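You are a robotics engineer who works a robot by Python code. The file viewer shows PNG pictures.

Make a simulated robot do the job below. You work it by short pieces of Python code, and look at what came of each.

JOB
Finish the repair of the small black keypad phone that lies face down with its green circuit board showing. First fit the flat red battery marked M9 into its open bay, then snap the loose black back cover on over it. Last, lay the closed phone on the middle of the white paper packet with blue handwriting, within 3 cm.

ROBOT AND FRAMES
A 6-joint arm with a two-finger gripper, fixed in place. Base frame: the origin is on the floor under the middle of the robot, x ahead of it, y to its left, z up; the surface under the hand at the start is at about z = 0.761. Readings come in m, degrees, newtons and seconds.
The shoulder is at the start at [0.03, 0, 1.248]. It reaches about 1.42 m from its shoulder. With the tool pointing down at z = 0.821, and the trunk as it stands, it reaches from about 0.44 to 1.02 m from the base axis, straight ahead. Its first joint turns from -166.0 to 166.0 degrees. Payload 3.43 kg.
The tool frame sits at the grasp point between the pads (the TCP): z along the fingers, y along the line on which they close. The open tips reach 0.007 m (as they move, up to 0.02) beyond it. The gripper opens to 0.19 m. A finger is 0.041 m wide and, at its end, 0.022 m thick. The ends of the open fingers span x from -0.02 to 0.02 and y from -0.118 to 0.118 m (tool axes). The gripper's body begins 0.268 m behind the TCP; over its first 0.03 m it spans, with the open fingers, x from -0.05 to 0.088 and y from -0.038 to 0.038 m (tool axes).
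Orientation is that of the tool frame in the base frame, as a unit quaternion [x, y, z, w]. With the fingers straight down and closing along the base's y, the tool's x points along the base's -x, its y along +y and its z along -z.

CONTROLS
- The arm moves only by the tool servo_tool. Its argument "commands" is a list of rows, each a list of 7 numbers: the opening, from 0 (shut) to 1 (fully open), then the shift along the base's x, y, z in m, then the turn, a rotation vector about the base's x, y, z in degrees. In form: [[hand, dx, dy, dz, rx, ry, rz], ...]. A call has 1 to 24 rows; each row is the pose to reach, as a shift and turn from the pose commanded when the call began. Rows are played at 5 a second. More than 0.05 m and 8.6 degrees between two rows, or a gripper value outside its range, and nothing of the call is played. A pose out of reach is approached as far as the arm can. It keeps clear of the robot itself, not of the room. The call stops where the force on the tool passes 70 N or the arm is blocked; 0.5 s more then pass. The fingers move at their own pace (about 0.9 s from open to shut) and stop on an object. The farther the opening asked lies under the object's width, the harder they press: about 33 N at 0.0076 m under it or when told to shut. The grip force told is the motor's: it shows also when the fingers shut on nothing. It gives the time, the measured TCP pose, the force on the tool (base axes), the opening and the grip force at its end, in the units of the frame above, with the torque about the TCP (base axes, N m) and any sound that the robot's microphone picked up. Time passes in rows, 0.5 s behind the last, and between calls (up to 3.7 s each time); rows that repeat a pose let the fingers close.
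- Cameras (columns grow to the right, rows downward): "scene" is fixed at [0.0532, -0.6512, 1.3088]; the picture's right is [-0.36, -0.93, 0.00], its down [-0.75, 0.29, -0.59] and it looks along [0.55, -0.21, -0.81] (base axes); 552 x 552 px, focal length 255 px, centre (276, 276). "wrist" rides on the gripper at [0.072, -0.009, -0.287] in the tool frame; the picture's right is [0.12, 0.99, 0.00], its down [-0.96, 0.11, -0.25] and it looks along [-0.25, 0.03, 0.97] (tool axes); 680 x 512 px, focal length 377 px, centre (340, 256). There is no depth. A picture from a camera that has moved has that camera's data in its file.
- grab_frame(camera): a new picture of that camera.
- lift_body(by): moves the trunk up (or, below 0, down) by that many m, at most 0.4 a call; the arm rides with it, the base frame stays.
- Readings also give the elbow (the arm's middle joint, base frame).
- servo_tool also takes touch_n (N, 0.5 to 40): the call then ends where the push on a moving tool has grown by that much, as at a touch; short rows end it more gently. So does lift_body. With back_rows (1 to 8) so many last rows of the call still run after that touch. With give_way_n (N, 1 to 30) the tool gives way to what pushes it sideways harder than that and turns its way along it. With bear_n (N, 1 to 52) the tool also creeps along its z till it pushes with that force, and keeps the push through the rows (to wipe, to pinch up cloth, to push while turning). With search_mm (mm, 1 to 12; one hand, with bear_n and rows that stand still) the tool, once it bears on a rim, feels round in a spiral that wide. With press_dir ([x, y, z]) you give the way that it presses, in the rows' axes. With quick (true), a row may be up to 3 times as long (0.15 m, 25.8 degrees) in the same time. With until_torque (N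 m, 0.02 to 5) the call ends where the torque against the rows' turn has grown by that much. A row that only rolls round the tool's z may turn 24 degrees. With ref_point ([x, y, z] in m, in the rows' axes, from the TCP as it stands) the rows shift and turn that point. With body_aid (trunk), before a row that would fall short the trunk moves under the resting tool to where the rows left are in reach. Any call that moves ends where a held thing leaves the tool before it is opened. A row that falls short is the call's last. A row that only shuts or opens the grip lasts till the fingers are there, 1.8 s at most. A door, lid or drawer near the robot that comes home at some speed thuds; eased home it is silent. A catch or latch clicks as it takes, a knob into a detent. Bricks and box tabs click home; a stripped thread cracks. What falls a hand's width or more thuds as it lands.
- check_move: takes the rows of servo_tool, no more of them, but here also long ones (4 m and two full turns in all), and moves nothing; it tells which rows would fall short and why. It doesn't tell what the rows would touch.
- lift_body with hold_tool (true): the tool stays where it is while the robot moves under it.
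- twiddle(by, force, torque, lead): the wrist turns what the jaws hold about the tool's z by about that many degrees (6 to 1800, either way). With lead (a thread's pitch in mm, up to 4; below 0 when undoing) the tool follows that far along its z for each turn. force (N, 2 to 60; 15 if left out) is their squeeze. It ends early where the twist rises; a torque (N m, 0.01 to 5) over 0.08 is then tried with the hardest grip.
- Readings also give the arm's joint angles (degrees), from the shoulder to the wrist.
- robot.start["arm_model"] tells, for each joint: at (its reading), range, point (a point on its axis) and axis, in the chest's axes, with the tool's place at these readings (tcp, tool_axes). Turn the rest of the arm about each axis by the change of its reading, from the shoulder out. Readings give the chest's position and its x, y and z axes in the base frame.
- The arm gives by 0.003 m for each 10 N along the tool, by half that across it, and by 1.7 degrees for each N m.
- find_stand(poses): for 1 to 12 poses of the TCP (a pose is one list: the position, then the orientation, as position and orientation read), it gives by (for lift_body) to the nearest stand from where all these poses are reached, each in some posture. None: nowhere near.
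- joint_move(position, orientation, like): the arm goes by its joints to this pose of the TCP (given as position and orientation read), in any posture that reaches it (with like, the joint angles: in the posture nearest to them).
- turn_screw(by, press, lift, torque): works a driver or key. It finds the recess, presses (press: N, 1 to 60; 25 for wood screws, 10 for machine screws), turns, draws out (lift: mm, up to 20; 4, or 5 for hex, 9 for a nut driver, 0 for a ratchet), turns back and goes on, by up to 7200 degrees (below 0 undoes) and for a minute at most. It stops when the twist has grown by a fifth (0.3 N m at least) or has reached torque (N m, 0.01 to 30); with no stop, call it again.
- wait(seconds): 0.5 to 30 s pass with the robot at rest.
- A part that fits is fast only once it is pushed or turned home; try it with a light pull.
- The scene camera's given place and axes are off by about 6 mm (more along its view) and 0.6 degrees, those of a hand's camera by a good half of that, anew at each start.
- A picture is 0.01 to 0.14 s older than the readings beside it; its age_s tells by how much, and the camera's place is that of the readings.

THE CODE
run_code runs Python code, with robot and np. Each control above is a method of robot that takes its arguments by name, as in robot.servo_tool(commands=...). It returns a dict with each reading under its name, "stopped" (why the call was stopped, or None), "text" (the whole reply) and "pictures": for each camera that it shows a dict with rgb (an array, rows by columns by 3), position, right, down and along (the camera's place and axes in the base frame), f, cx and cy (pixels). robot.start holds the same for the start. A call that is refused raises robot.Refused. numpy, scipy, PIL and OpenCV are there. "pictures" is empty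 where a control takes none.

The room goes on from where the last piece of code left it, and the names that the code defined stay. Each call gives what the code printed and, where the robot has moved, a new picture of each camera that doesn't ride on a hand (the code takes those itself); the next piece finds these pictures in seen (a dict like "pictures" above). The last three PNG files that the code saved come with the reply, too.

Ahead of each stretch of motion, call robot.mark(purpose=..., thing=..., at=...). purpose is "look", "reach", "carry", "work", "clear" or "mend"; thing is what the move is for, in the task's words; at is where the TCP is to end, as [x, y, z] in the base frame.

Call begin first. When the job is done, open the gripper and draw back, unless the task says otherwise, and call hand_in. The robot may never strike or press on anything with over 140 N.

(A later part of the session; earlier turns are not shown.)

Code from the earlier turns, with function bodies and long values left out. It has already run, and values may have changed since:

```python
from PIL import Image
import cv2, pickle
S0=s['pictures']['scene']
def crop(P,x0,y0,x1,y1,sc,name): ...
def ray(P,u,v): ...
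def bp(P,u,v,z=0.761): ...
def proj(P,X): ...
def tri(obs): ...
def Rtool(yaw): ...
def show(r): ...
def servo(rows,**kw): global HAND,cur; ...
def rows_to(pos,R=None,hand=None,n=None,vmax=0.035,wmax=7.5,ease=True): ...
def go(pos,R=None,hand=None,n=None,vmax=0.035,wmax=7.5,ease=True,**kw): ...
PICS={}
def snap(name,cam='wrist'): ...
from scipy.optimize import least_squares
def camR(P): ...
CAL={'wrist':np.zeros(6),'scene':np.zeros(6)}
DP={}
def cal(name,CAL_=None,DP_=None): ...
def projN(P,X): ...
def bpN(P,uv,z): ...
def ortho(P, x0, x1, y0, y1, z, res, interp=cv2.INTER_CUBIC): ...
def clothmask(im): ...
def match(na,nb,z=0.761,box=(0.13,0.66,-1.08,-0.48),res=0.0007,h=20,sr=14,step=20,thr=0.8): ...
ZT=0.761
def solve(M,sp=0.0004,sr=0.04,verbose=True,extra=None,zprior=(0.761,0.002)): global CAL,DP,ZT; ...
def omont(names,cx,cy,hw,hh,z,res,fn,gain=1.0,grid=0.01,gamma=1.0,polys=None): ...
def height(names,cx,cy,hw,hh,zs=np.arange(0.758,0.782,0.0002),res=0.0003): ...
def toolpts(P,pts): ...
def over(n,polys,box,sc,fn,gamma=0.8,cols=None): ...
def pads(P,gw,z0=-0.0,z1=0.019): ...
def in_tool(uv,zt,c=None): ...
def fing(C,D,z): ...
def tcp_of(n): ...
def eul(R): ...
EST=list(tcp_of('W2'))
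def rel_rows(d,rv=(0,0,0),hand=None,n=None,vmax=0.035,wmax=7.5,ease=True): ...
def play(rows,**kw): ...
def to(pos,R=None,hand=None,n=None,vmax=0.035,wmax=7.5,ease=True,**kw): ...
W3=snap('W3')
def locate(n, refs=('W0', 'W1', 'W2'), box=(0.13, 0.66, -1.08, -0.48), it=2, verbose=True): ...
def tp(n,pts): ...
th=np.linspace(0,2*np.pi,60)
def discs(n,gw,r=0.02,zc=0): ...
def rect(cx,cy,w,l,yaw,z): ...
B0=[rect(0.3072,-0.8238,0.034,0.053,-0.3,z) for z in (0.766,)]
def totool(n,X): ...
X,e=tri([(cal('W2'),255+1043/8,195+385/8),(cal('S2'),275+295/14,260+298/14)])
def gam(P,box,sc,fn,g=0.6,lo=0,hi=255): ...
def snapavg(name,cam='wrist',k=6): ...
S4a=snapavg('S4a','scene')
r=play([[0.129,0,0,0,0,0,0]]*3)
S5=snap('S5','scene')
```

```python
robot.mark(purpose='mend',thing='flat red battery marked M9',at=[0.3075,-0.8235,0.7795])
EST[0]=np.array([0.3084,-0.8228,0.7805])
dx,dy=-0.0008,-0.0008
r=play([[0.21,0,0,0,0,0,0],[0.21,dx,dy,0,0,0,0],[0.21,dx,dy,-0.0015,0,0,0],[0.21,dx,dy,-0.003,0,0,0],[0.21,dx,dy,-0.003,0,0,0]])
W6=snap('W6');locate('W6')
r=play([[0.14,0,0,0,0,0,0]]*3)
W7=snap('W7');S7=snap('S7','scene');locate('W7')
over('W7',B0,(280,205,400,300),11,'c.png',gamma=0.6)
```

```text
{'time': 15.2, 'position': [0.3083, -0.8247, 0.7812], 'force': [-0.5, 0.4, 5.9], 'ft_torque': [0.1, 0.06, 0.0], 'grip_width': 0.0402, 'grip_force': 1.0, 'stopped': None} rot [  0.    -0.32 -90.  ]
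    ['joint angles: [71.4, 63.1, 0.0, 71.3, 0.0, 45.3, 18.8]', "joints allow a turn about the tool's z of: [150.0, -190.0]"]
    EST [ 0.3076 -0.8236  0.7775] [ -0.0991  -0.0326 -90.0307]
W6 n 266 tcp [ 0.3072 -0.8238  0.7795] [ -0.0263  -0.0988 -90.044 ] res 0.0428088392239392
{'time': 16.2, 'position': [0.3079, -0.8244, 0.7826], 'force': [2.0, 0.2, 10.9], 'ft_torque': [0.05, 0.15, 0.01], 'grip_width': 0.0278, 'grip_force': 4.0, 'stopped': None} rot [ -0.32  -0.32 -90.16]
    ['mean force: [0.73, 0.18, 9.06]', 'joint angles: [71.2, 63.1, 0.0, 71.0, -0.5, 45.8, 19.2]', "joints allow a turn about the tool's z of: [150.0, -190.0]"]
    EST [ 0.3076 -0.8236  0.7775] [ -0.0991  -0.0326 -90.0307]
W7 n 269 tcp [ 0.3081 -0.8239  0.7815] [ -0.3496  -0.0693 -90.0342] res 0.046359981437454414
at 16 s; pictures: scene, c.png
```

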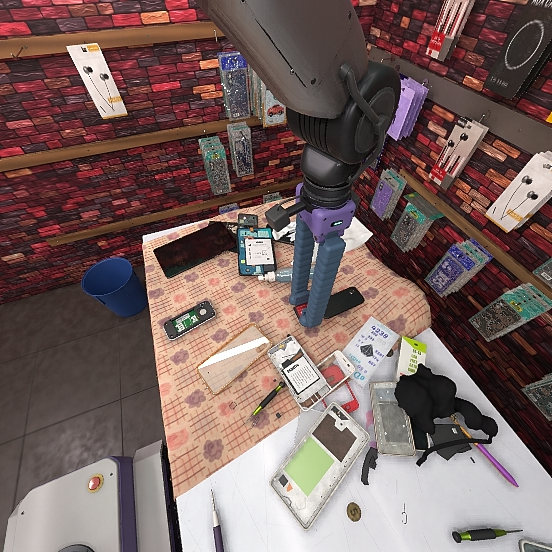

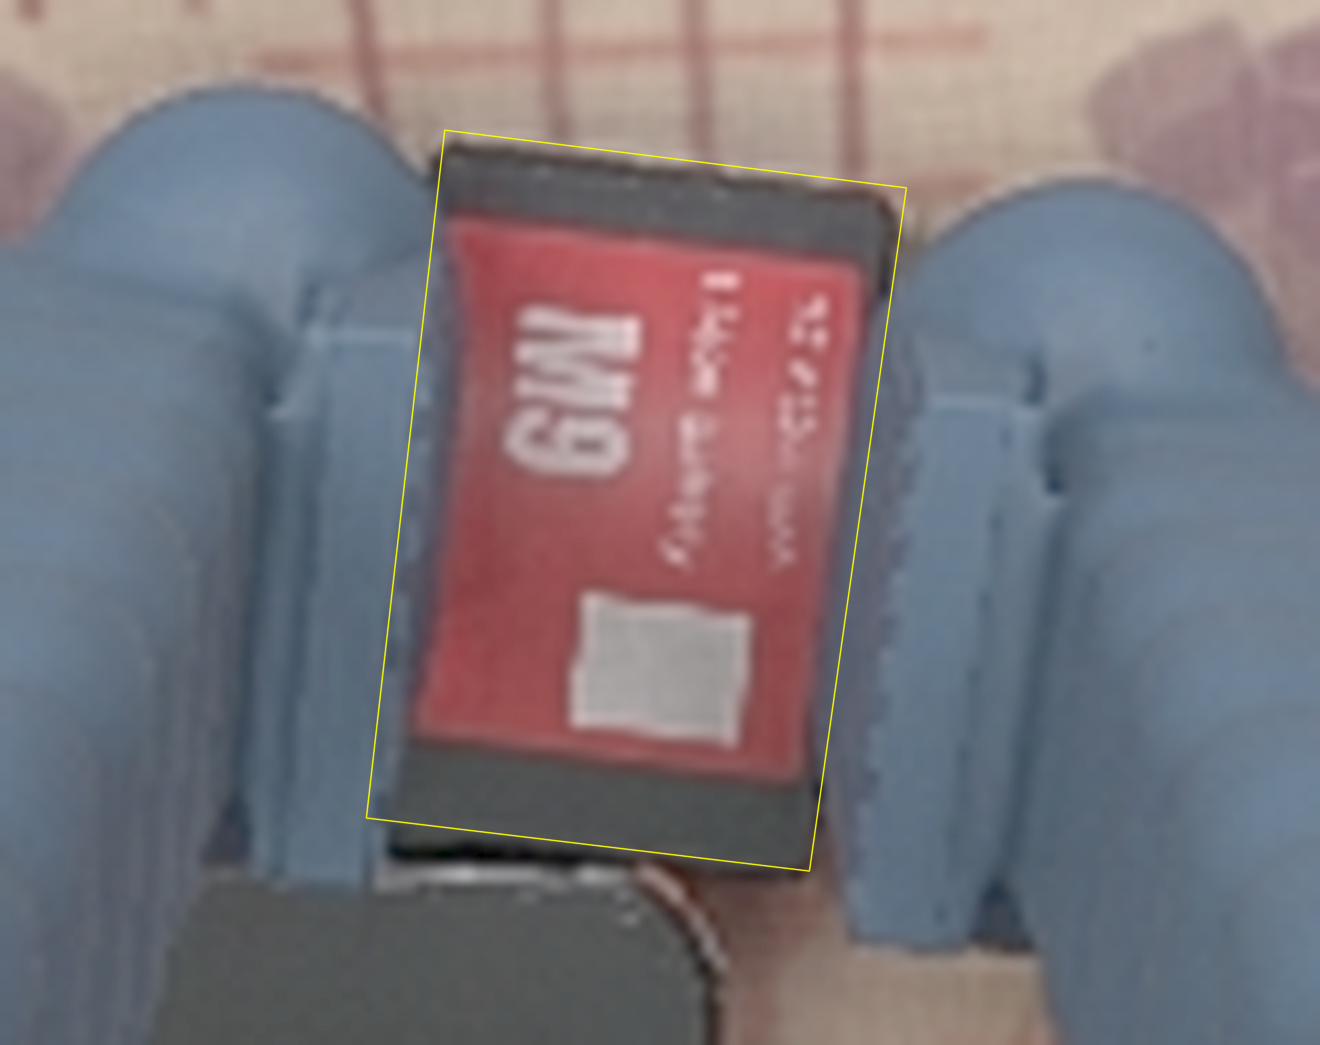

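```python
def still(k=4,s=0.5):
    T=[];F=[]
    for i in range(k):
        r=robot.wait(seconds=s);T.append(r['ft_torque']);F.append(r['mean force'])
    print('F',np.mean(F,0),'T',np.mean(T,0),np.std(T,0),'gw',r['grip_width'],r['grip_force'],r['position']); return r
still(6)
omont(['W3','W4','W5','W6','W7'],0.307,-0.827,0.025,0.04,0.766,0.00014,'a.png',gamma=0.6,polys=[B0[0]])
omont(['S0','S3','S4','S5','S7'],0.307,-0.827,0.025,0.04,0.766,0.00014,'b.png',gamma=0.6,polys=[B0[0]])
```

```text
F [ 1.2167 -0.115  11.425 ] T [0.0467 0.1917 0.0017] [0.0075 0.0134 0.0121] gw 0.0278 4.5 [0.3077, -0.8243, 0.7826]
at 19 s; pictures: scene, a.png, b.png
```

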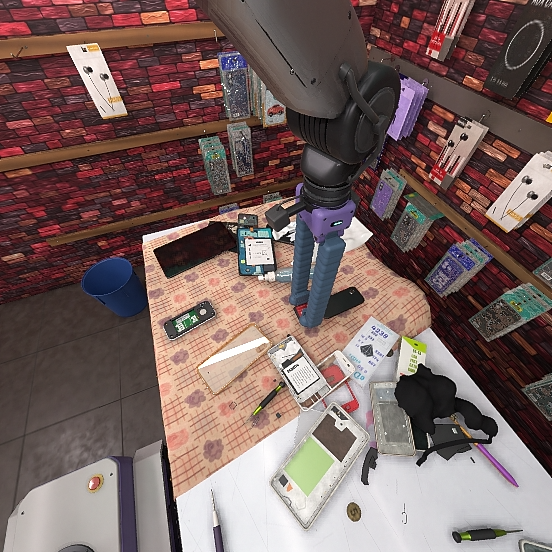

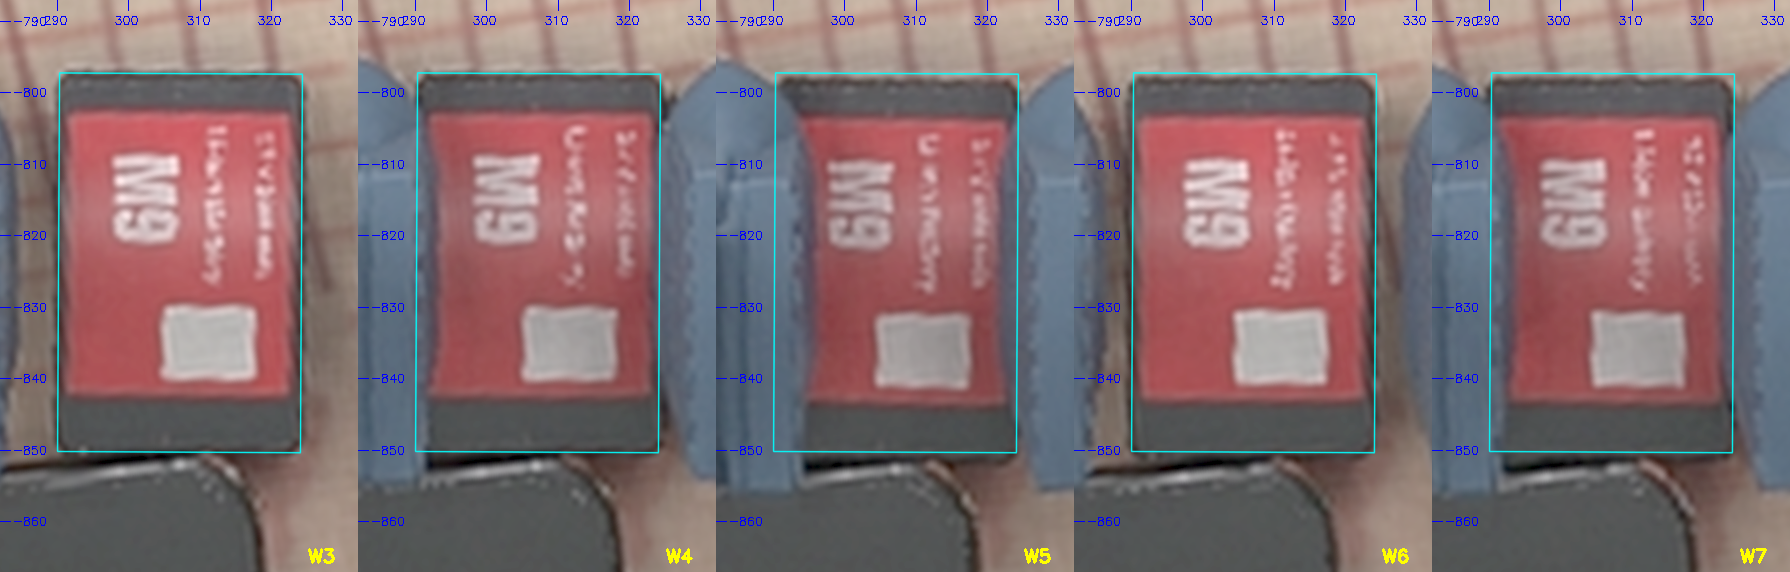

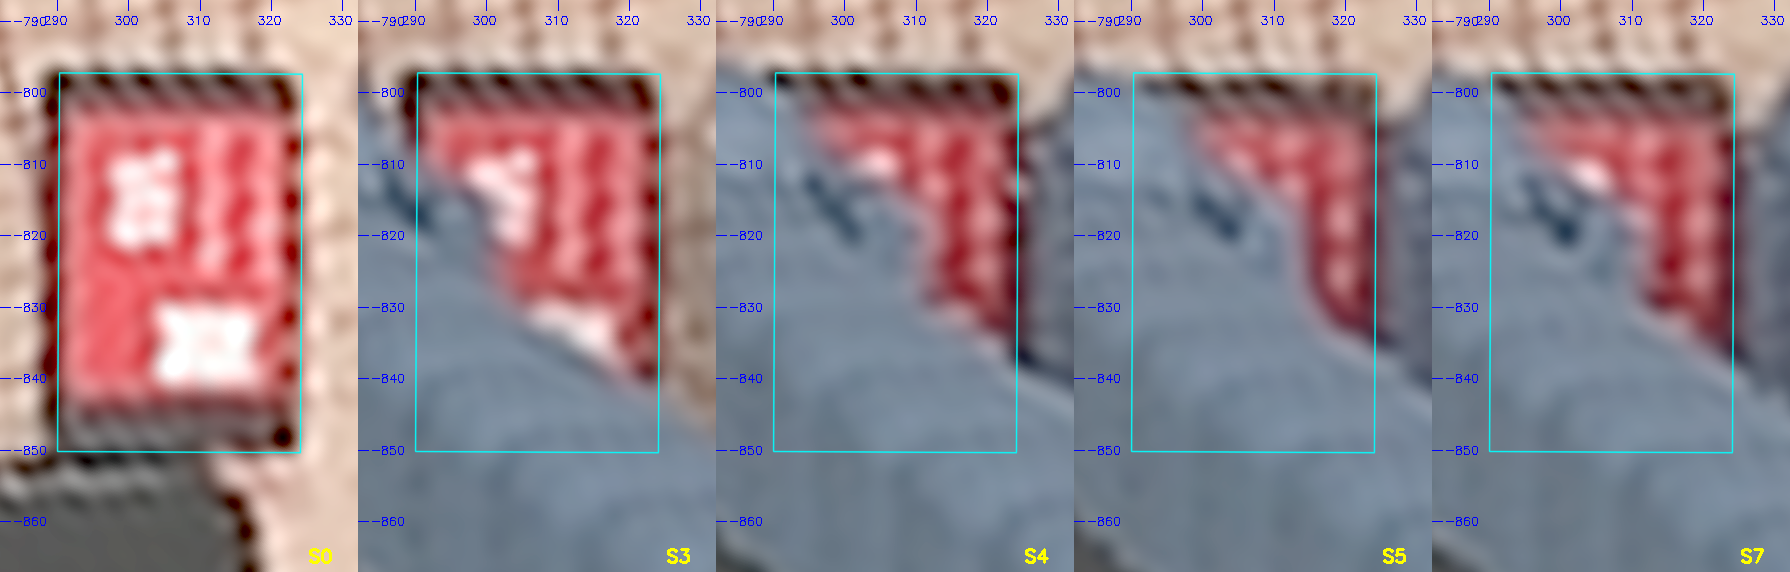

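```python
r=play([[0.2,0,0,0,0,0,0],[0.2,-0.0003,-0.0004,0.0013,0,0,0],[0.2,-0.0003,-0.0004,0.0013,0,0,0]])
r=play([[0.0335/0.19,0,0,0,0,0,0]]*2)
W8=snap('W8');locate('W8');still(2)
omont(['W6','W7','W8'],0.307,-0.827,0.03,0.04,0.766,0.00011,'a.png',gamma=0.6,polys=[B0[0]])
```

```text
{'time': 21.3, 'position': [0.307, -0.8239, 0.7808], 'force': [-2.3, -0.6, 1.7], 'ft_torque': [0.04, -0.05, -0.04], 'grip_width': 0.0381, 'grip_force': 0.1, 'stopped': None} rot [ -0.16  -0.   -90.16]
    ['joint angles: [71.5, 63.3, 0.0, 70.7, -0.1, 46.2, 18.8]', "joints allow a turn about the tool's z of: [150.0, -190.0]"]
    EST [ 0.3073 -0.824   0.7788] [ -0.0991  -0.0326 -90.0307]
{'time': 22.9, 'position': [0.3073, -0.8243, 0.7808], 'force': [-2.0, 0.0, 5.1], 'ft_torque': [0.04, -0.04, 0.02], 'grip_width': 0.0323, 'grip_force': 0.0, 'stopped': None} rot [ -0.08  -0.08 -90.16]
    ['mean force: [-0.13, 0.07, 4.68]', 'joint angles: [71.5, 63.3, 0.0, 70.7, -0.1, 46.0, 18.8]', "joints allow a turn about the tool's z of: [150.0, -190.0]"]
    EST [ 0.3073 -0.824   0.7788] [ -0.0991  -0.0326 -90.0307]
W8 n 249 tcp [ 0.3068 -0.8244  0.7794] [ -0.0967   0.1705 -90.0599] res 0.04737281396639496
F [-1.07  0.69  4.97] T [0.01  0.    0.005] [0.02  0.01  0.025] gw 0.0323 0.1 [0.3072, -0.8243, 0.7808]
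at 24 s; pictures: scene, a.png
```

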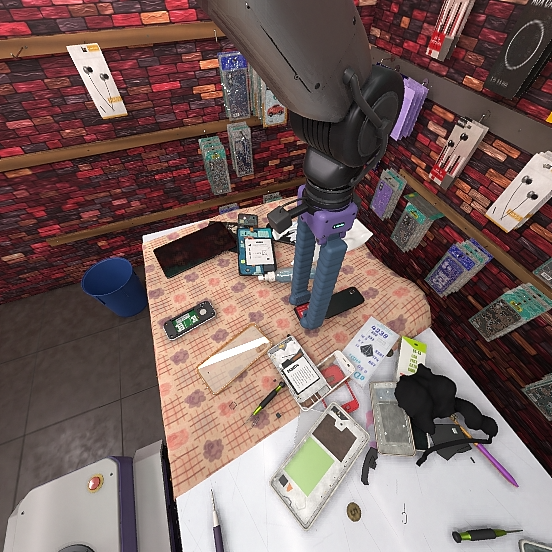

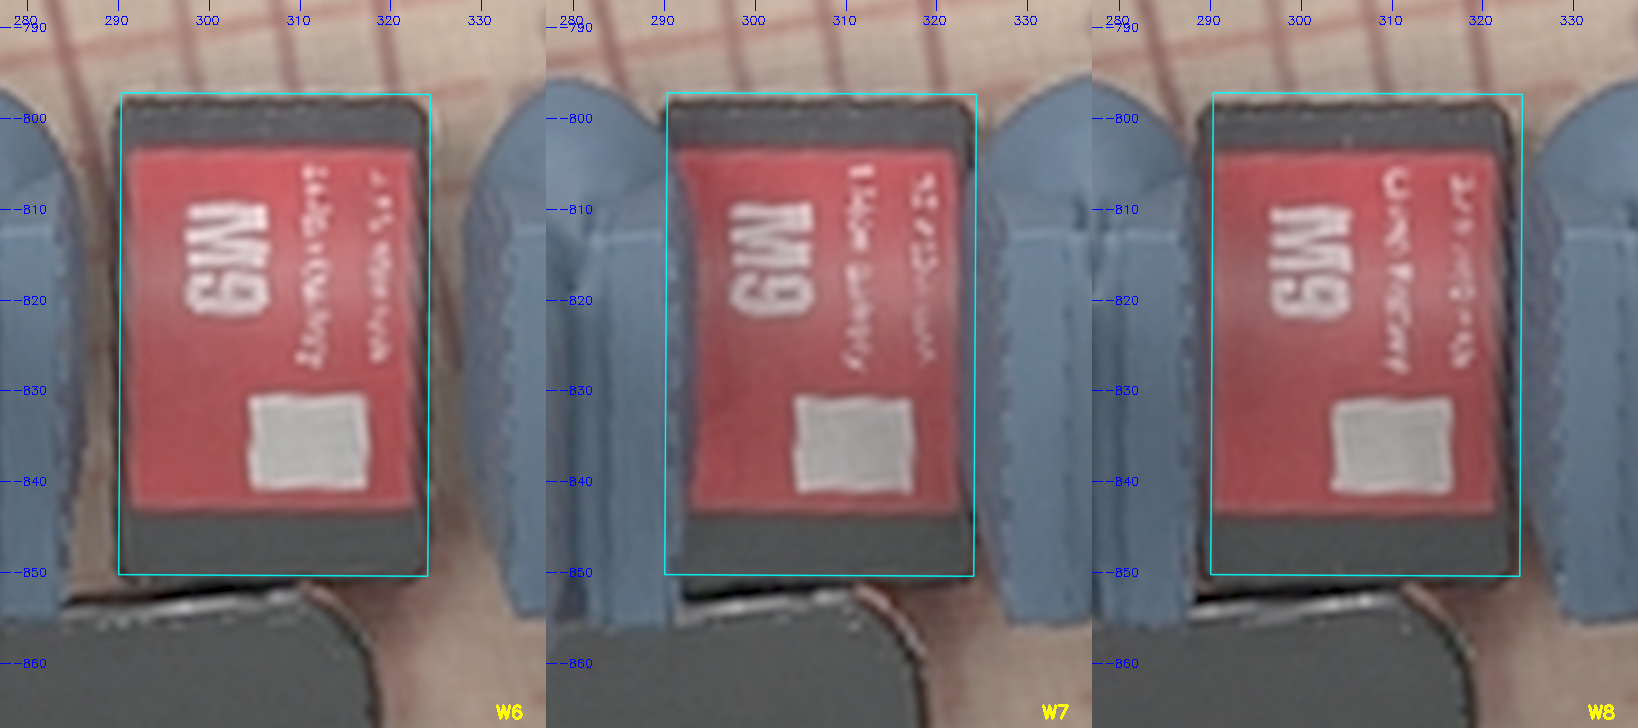

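```python
def track(Pa,Pb,box,sr=22,up=4):
    x0,y0,x1,y1=box
    g=lambda P:cv2.resize(cv2.GaussianBlur(P['rgb'][...,2].astype(np.float32)-0*P['rgb'][...,0],(0,0),0.7),None,fx=up,fy=up,interpolation=cv2.INTER_CUBIC)
    a=g(Pa)[y0*up:y1*up,x0*up:x1*up]; b=g(Pb)[(y0-5)*up:(y1+5)*up,(x0-sr)*up:(x1+sr)*up]
    c=cv2.matchTemplate(b,a,cv2.TM_CCOEFF_NORMED);k,l=np.unravel_index(c.argmax(),c.shape)
    return (l/up-sr,k/up-5,round(float(c.max()),2))
def edge(P,row,x0,x1):
    # sub-pixel blue/red boundary along a row
    f=P['rgb'][row-1:row+2,x0:x1].astype(float).mean(0); d=f[:,2]-f[:,0]; thr=(d.max()+np.percentile(d,15))/2
    return d,thr
for n in ('W3','W6','W8','W4','W7','W5'):
    P=PICS[n]
    print(n,P['gw'],'Lpad',track(W3,P,(292,228,306,246)),'Rpad',track(W3,P,(377,237,391,254)),'Lfing',track(W3,P,(255,290,280,330)),'Rfing',track(W3,P,(395,300,420,340)))
ims=[]
for n in ('W6','W8','W7','W5'):
    P=PICS[n]; im=np.array(Image.fromarray(P['rgb'][205:300,280:400]).resize((120*7,95*7),Image.BICUBIC)).astype(float)
    ims.append((255*np.clip((im-10)/150,0,1)**0.8).astype(np.uint8))
Image.fromarray(np.vstack([np.hstack(ims[:2]),np.hstack(ims[2:])])).save('a.png')
```

```text
W3 0.0469 Lpad (np.float64(0.0), np.float64(0.0), 1.0) Rpad (np.float64(0.0), np.float64(0.0), 1.0) Lfing (np.float64(0.0), np.float64(0.0), 1.0) Rfing (np.float64(0.0), np.float64(0.0), 1.0)
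W6 0.0402 Lpad (np.float64(4.0), np.float64(0.25), 0.98) Rpad (np.float64(-4.0), np.float64(-0.5), 1.0) Lfing (np.float64(3.5), np.float64(1.0), 0.93) Rfing (np.float64(-3.25), np.float64(-0.5), 0.99)
W8 0.0323 Lpad (np.float64(9.0), np.float64(1.0), 1.0) Rpad (np.float64(-9.0), np.float64(-1.25), 0.99) Lfing (np.float64(5.25), np.float64(5.0), 0.72) Rfing (np.float64(-8.0), np.float64(-0.5), 0.99)
W4 0.0288 Lpad (np.float64(11.25), np.float64(1.25), 0.99) Rpad (np.float64(-11.0), np.float64(-1.25), 0.99) Lfing (np.float64(4.0), np.float64(5.0), 0.59) Rfing (np.float64(-9.75), np.float64(-1.0), 0.99)
W7 0.0278 Lpad (np.float64(12.0), np.float64(1.5), 0.99) Rpad (np.float64(-12.0), np.float64(-1.5), 0.99) Lfing (np.float64(22.0), np.float64(3.25), 0.56) Rfing (np.float64(-10.5), np.float64(-1.0), 0.99)
W5 0.0241 Lpad (np.float64(14.25), np.float64(1.75), 0.99) Rpad (np.float64(-14.0), np.float64(-1.5), 0.99) Lfing (np.float64(8.25), np.float64(-0.75), 0.58) Rfing (np.float64(-12.25), np.float64(-1.0), 0.98)
at 24 s; pictures: a.png
```

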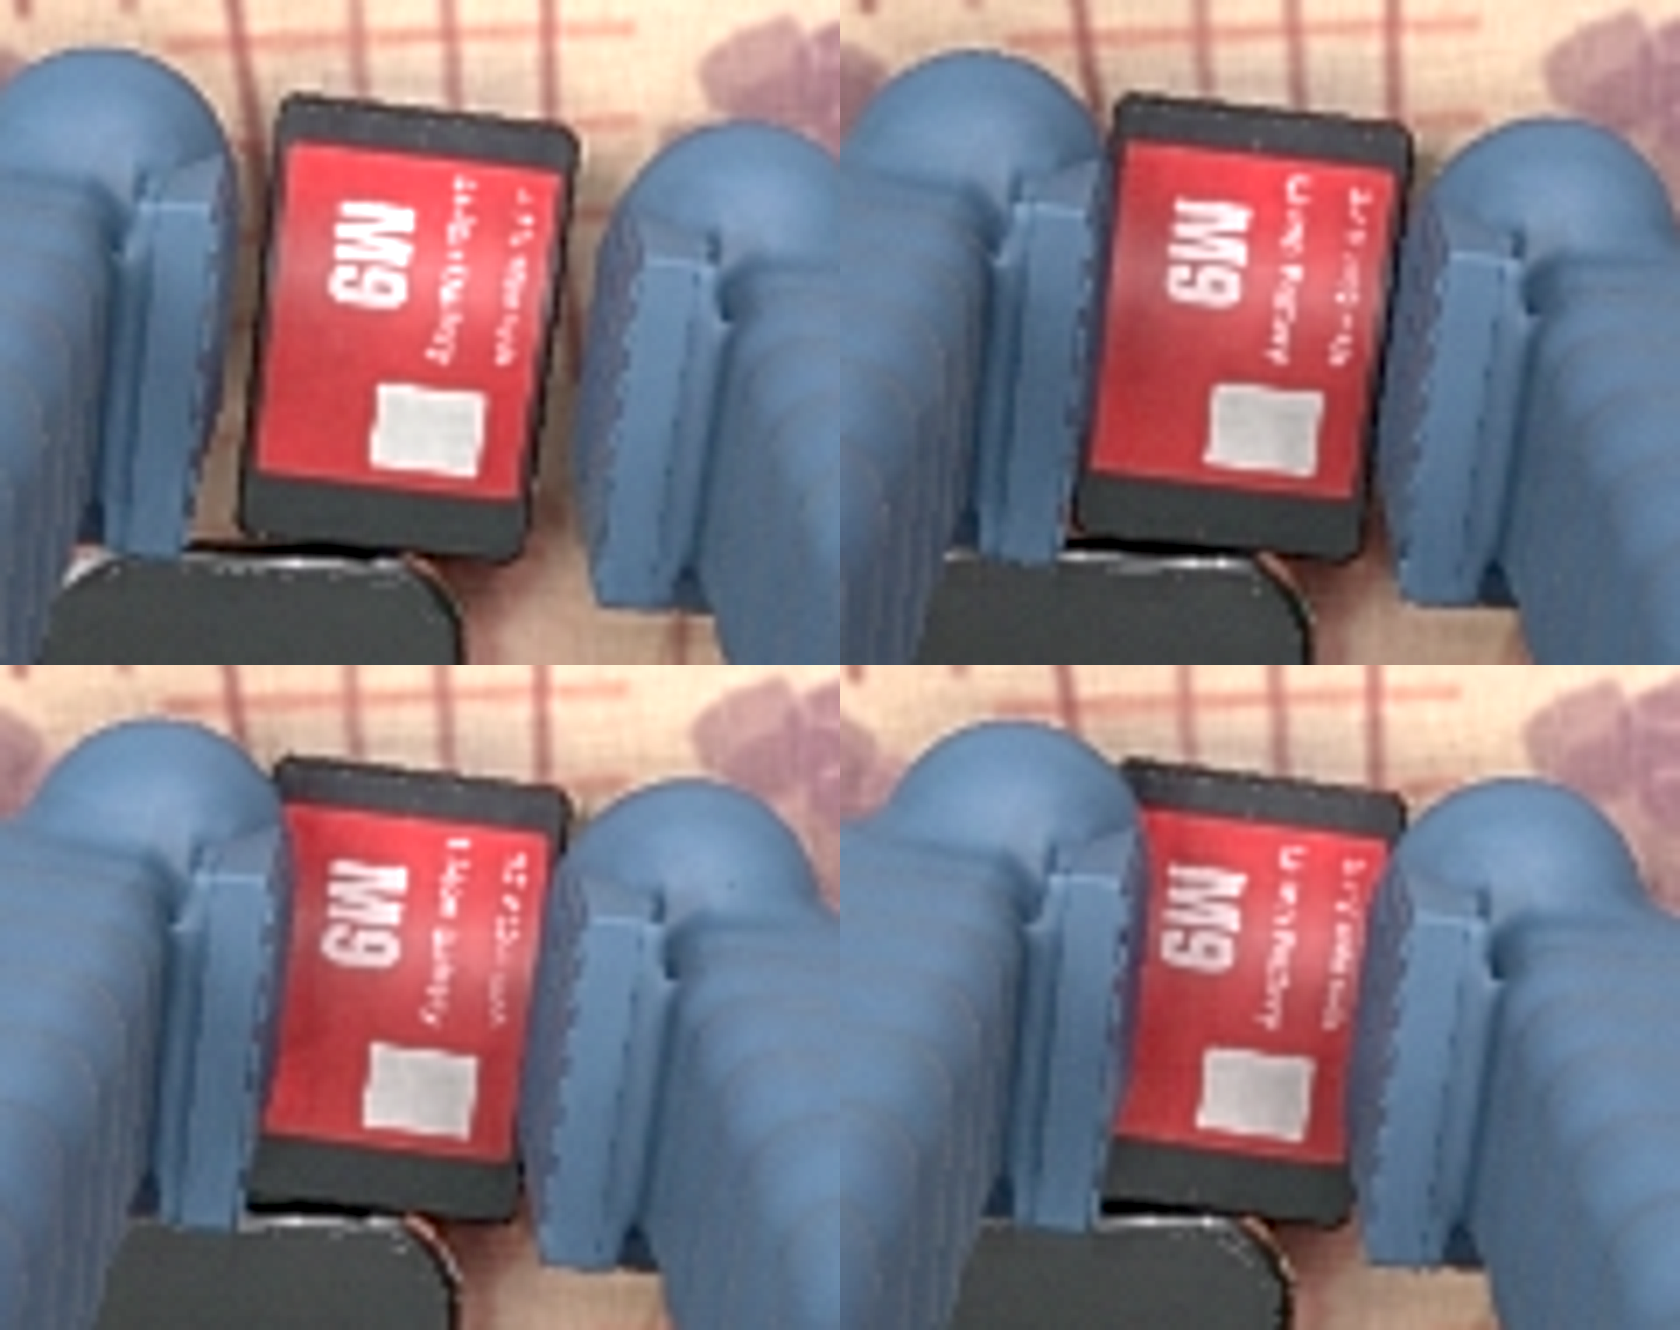

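```python
r=play([[0.0335/0.19,-0.001,0,0,0,0,0],[0.0302/0.19,-0.001,0,0,0,0,0],[0.0302/0.19,-0.001,0,0,0,0,0]])
W9=snap('W9');locate('W9');still(2)
omont(['W6','W8','W9'],0.307,-0.827,0.03,0.04,0.766,0.00011,'a.png',gamma=0.6,polys=[B0[0]])
```

```text
{'time': 24.8, 'position': [0.307, -0.8242, 0.7808], 'force': [1.2, 0.0, 4.4], 'ft_torque': [-0.02, -0.01, 0.0], 'grip_width': 0.0302, 'grip_force': 2.8, 'stopped': None} rot [ -0.08  -0.08 -90.16]
    ['mean force: [0.77, -0.3, 4.52]', 'joint angles: [71.5, 63.3, 0.0, 70.8, -0.1, 45.9, 18.7]', "joints allow a turn about the tool's z of: [150.0, -190.0]"]
    EST [ 0.3063 -0.824   0.7788] [ -0.0991  -0.0326 -90.0307]
W9 n 268 tcp [ 0.3065 -0.8243  0.7795] [ -0.1254   0.1498 -90.0414] res 0.04990325234709402
F [ 0.795 -0.21   4.245] T [ 0.005  0.02  -0.005] [0.005 0.    0.015] gw 0.0302 2.2 [0.3069, -0.8242, 0.7808]
at 26 s; pictures: scene, a.png
```

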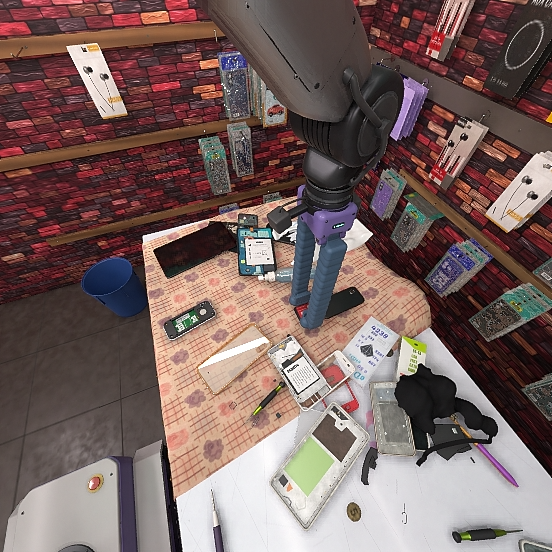

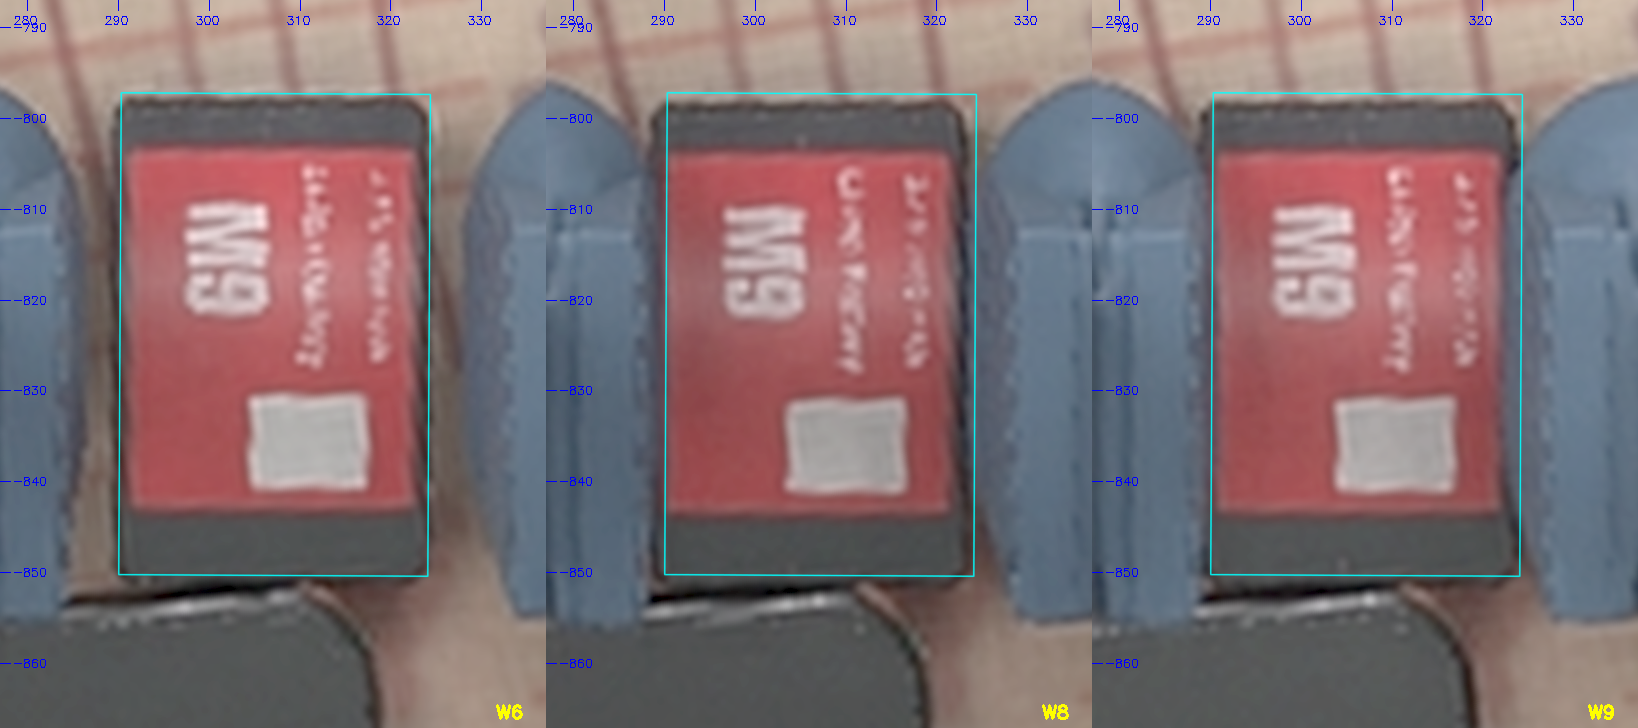

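```python
robot.mark(purpose='carry',thing='flat red battery marked M9',at=[0.3063,-0.824,0.785])
r=play(rel_rows([0,0,0.006],n=4,ease=False))
W10=snap('W10');S10=snap('S10','scene');locate('W10');still(2)
W11=snap('W11')
print(track(W9,W10,(322,230,352,275),sr=6),track(W9,W11,(322,230,352,275),sr=6))
ims=[]
for n in ('W9','W10'):
    P=PICS[n]; im=np.array(Image.fromarray(P['rgb'][205:300,280:400]).resize((120*7,95*7),Image.BICUBIC)).astype(float)
    ims.append((255*np.clip((im-10)/190,0,1)**0.8).astype(np.uint8))
Image.fromarray(np.hstack(ims)).save('a.png')
gam(S10,(278,278,338,338),14,'b.png',0.8,10,220)
```

```text
{'time': 26.9, 'position': [0.3079, -0.8244, 0.7854], 'force': [0.1, 0.0, 0.6], 'ft_torque': [0.0, -0.04, 0.01], 'grip_width': 0.029, 'grip_force': 0.0, 'stopped': None} rot [ -0.08  -0.08 -90.16]
    ['joint angles: [71.5, 62.9, 0.0, 71.0, 0.0, 46.1, 18.7]', "joints allow a turn about the tool's z of: [150.0, -190.0]"]
    EST [ 0.3063 -0.824   0.7848] [ -0.0991  -0.0326 -90.0307]
W10 n 264 tcp [ 0.3065 -0.824   0.7841] [ -0.1349   0.1777 -90.0441] res 0.043579246000397864
F [0.09  0.08  0.085] T [-0.01   0.005  0.005] [0.01  0.015 0.005] gw 0.029 0.1 [0.3079, -0.8245, 0.7854]
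(np.float64(-1.25), np.float64(-1.5), 0.98) (np.float64(-1.25), np.float64(-1.5), 0.98)
at 28 s; pictures: scene, a.png, b.png
```

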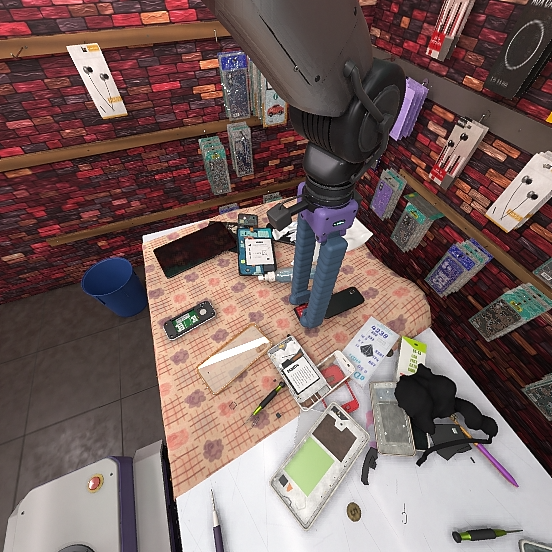

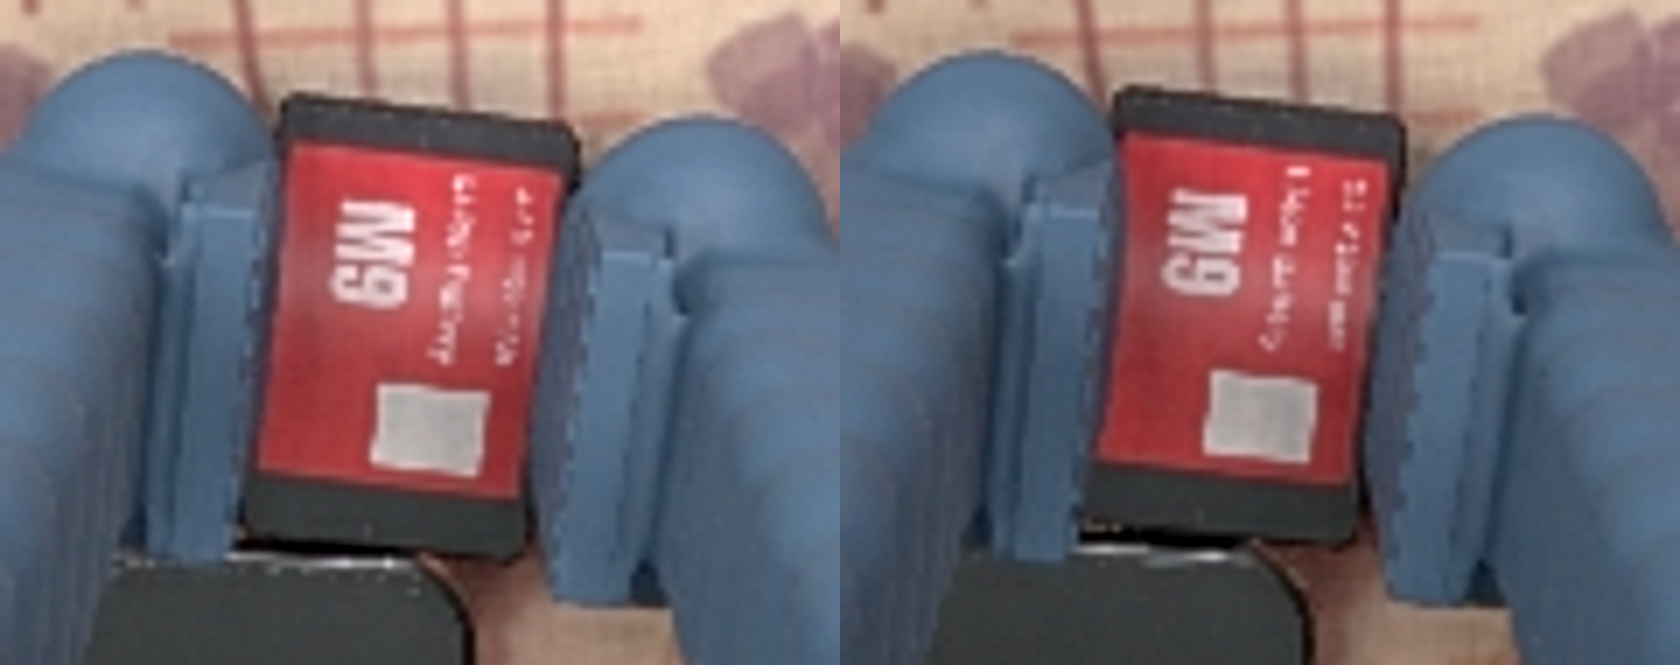

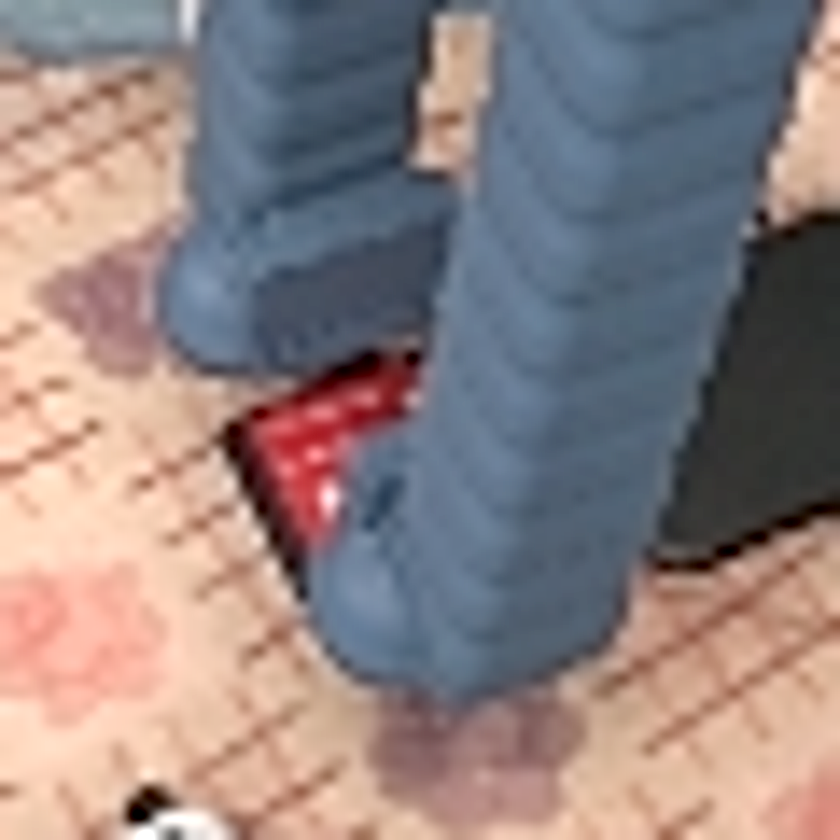

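```python
omont(['W0'],0.38,-0.72,0.26,0.31,ZT,0.0005,'a.png',grid=0.05)
omont(['S2'],0.38,-0.72,0.26,0.31,ZT,0.0005,'b.png',grid=0.05)
omont(['W0','W1'],0.42,-0.49,0.16,0.06,ZT,0.0004,'c.png',grid=0.02)
```

```text
at 28 s; pictures: a.png, b.png, c.png
```

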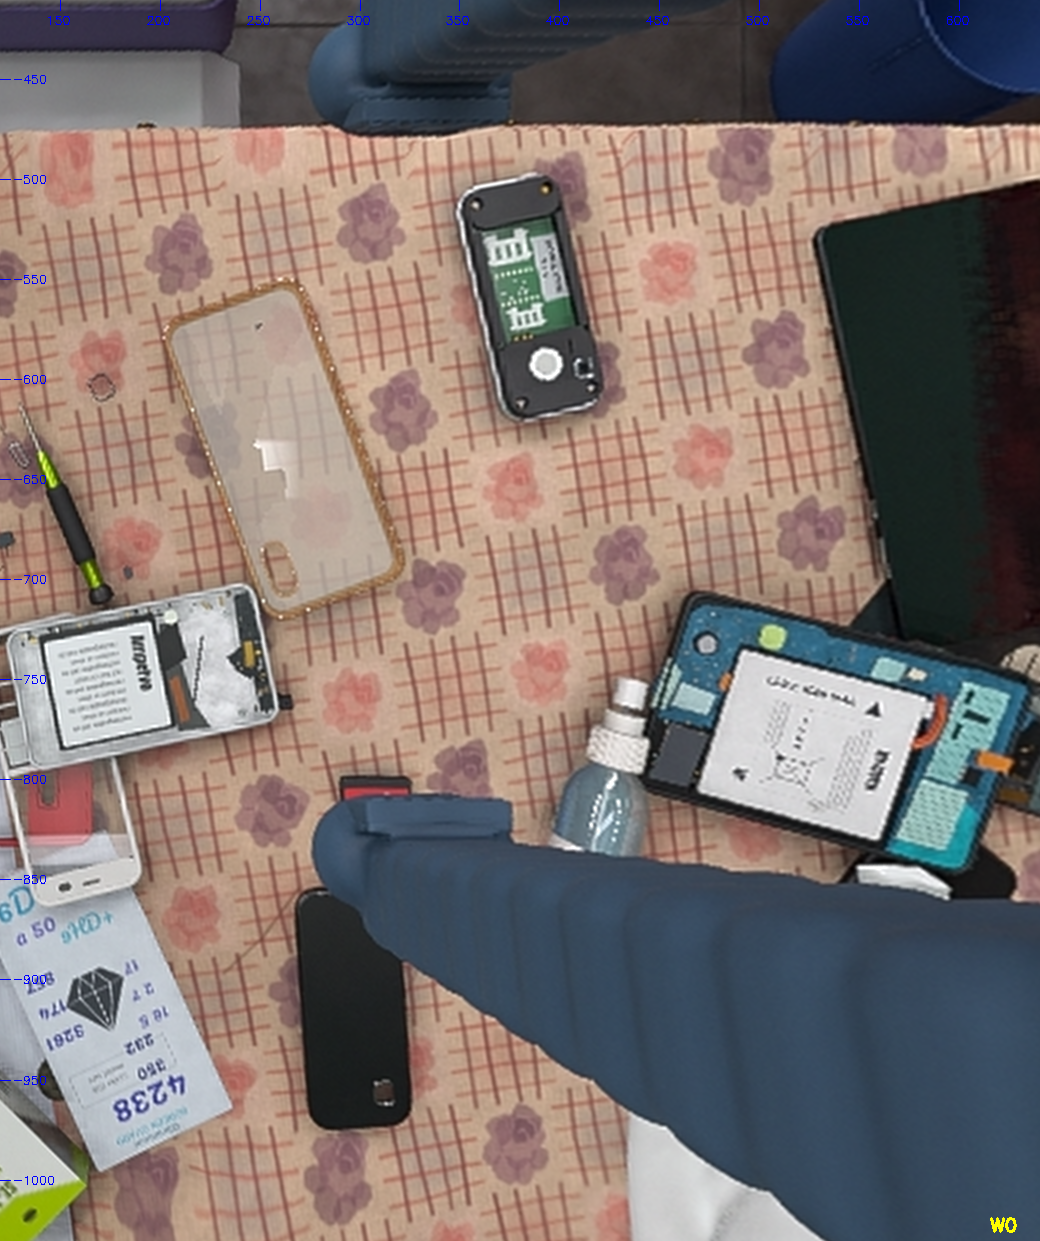

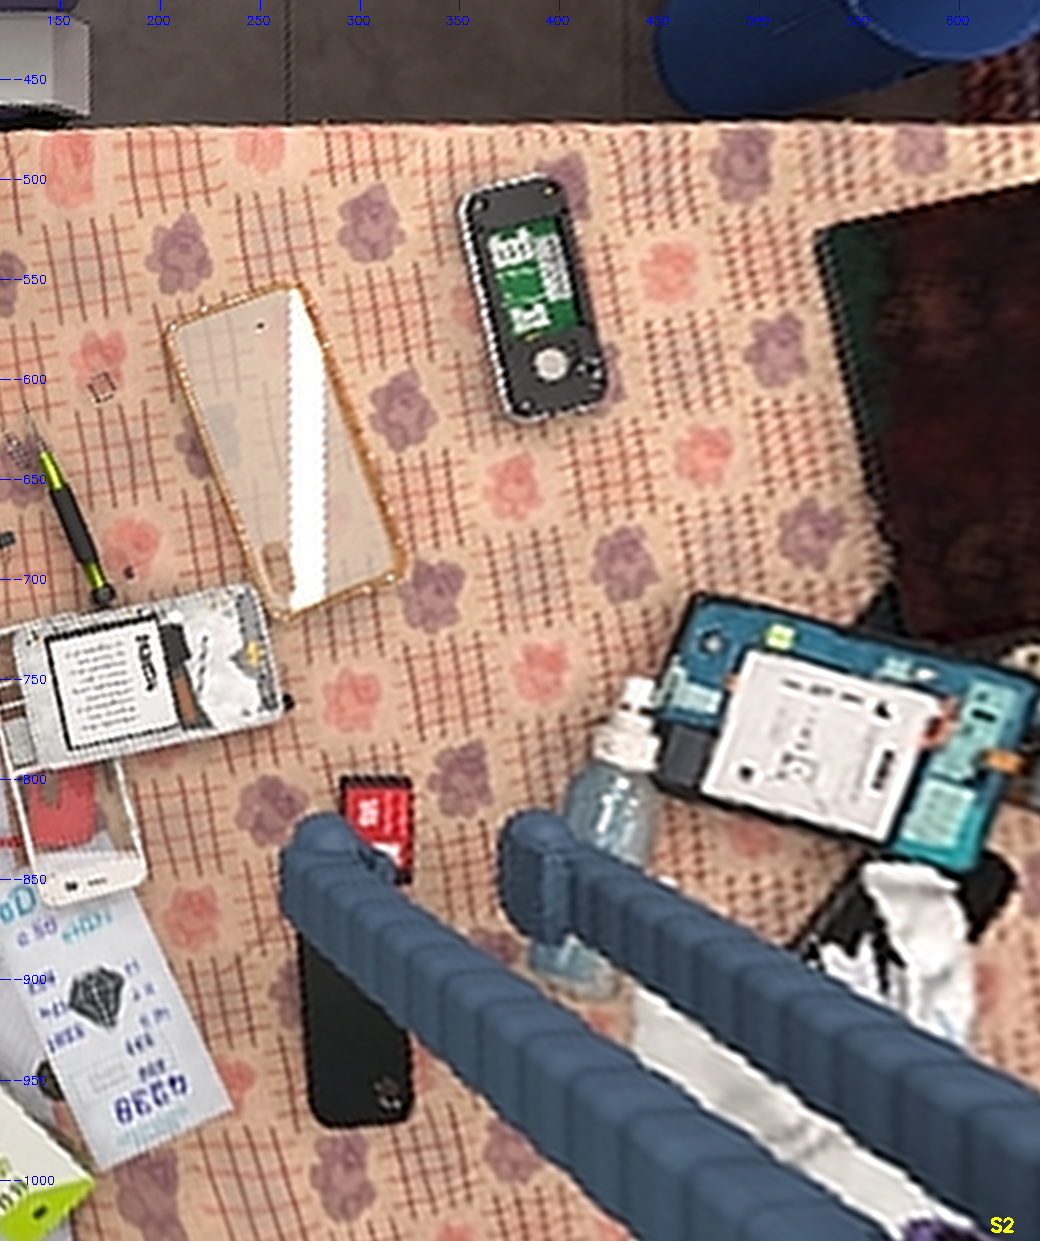

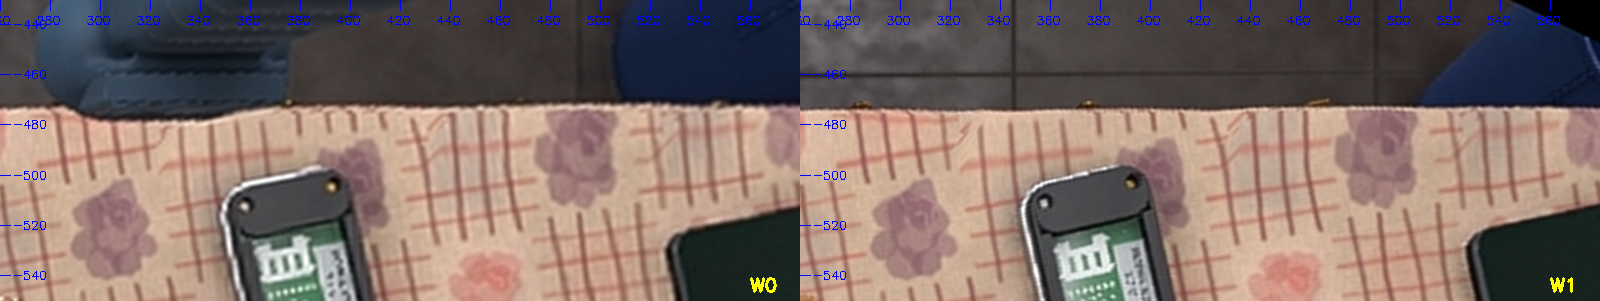

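```python
omont(['W0','S2'],0.09,-0.48,0.075,0.04,ZT,0.0002,'a.png',grid=0.01)
omont(['W0','W1','S2'],0.70,-0.48,0.06,0.04,ZT,0.00022,'b.png',grid=0.01)
omont(['W0','W1'],0.455,-0.49,0.075,0.04,ZT,0.0002,'c.png',grid=0.01)
```

```text
at 28 s; pictures: a.png, b.png, c.png
```

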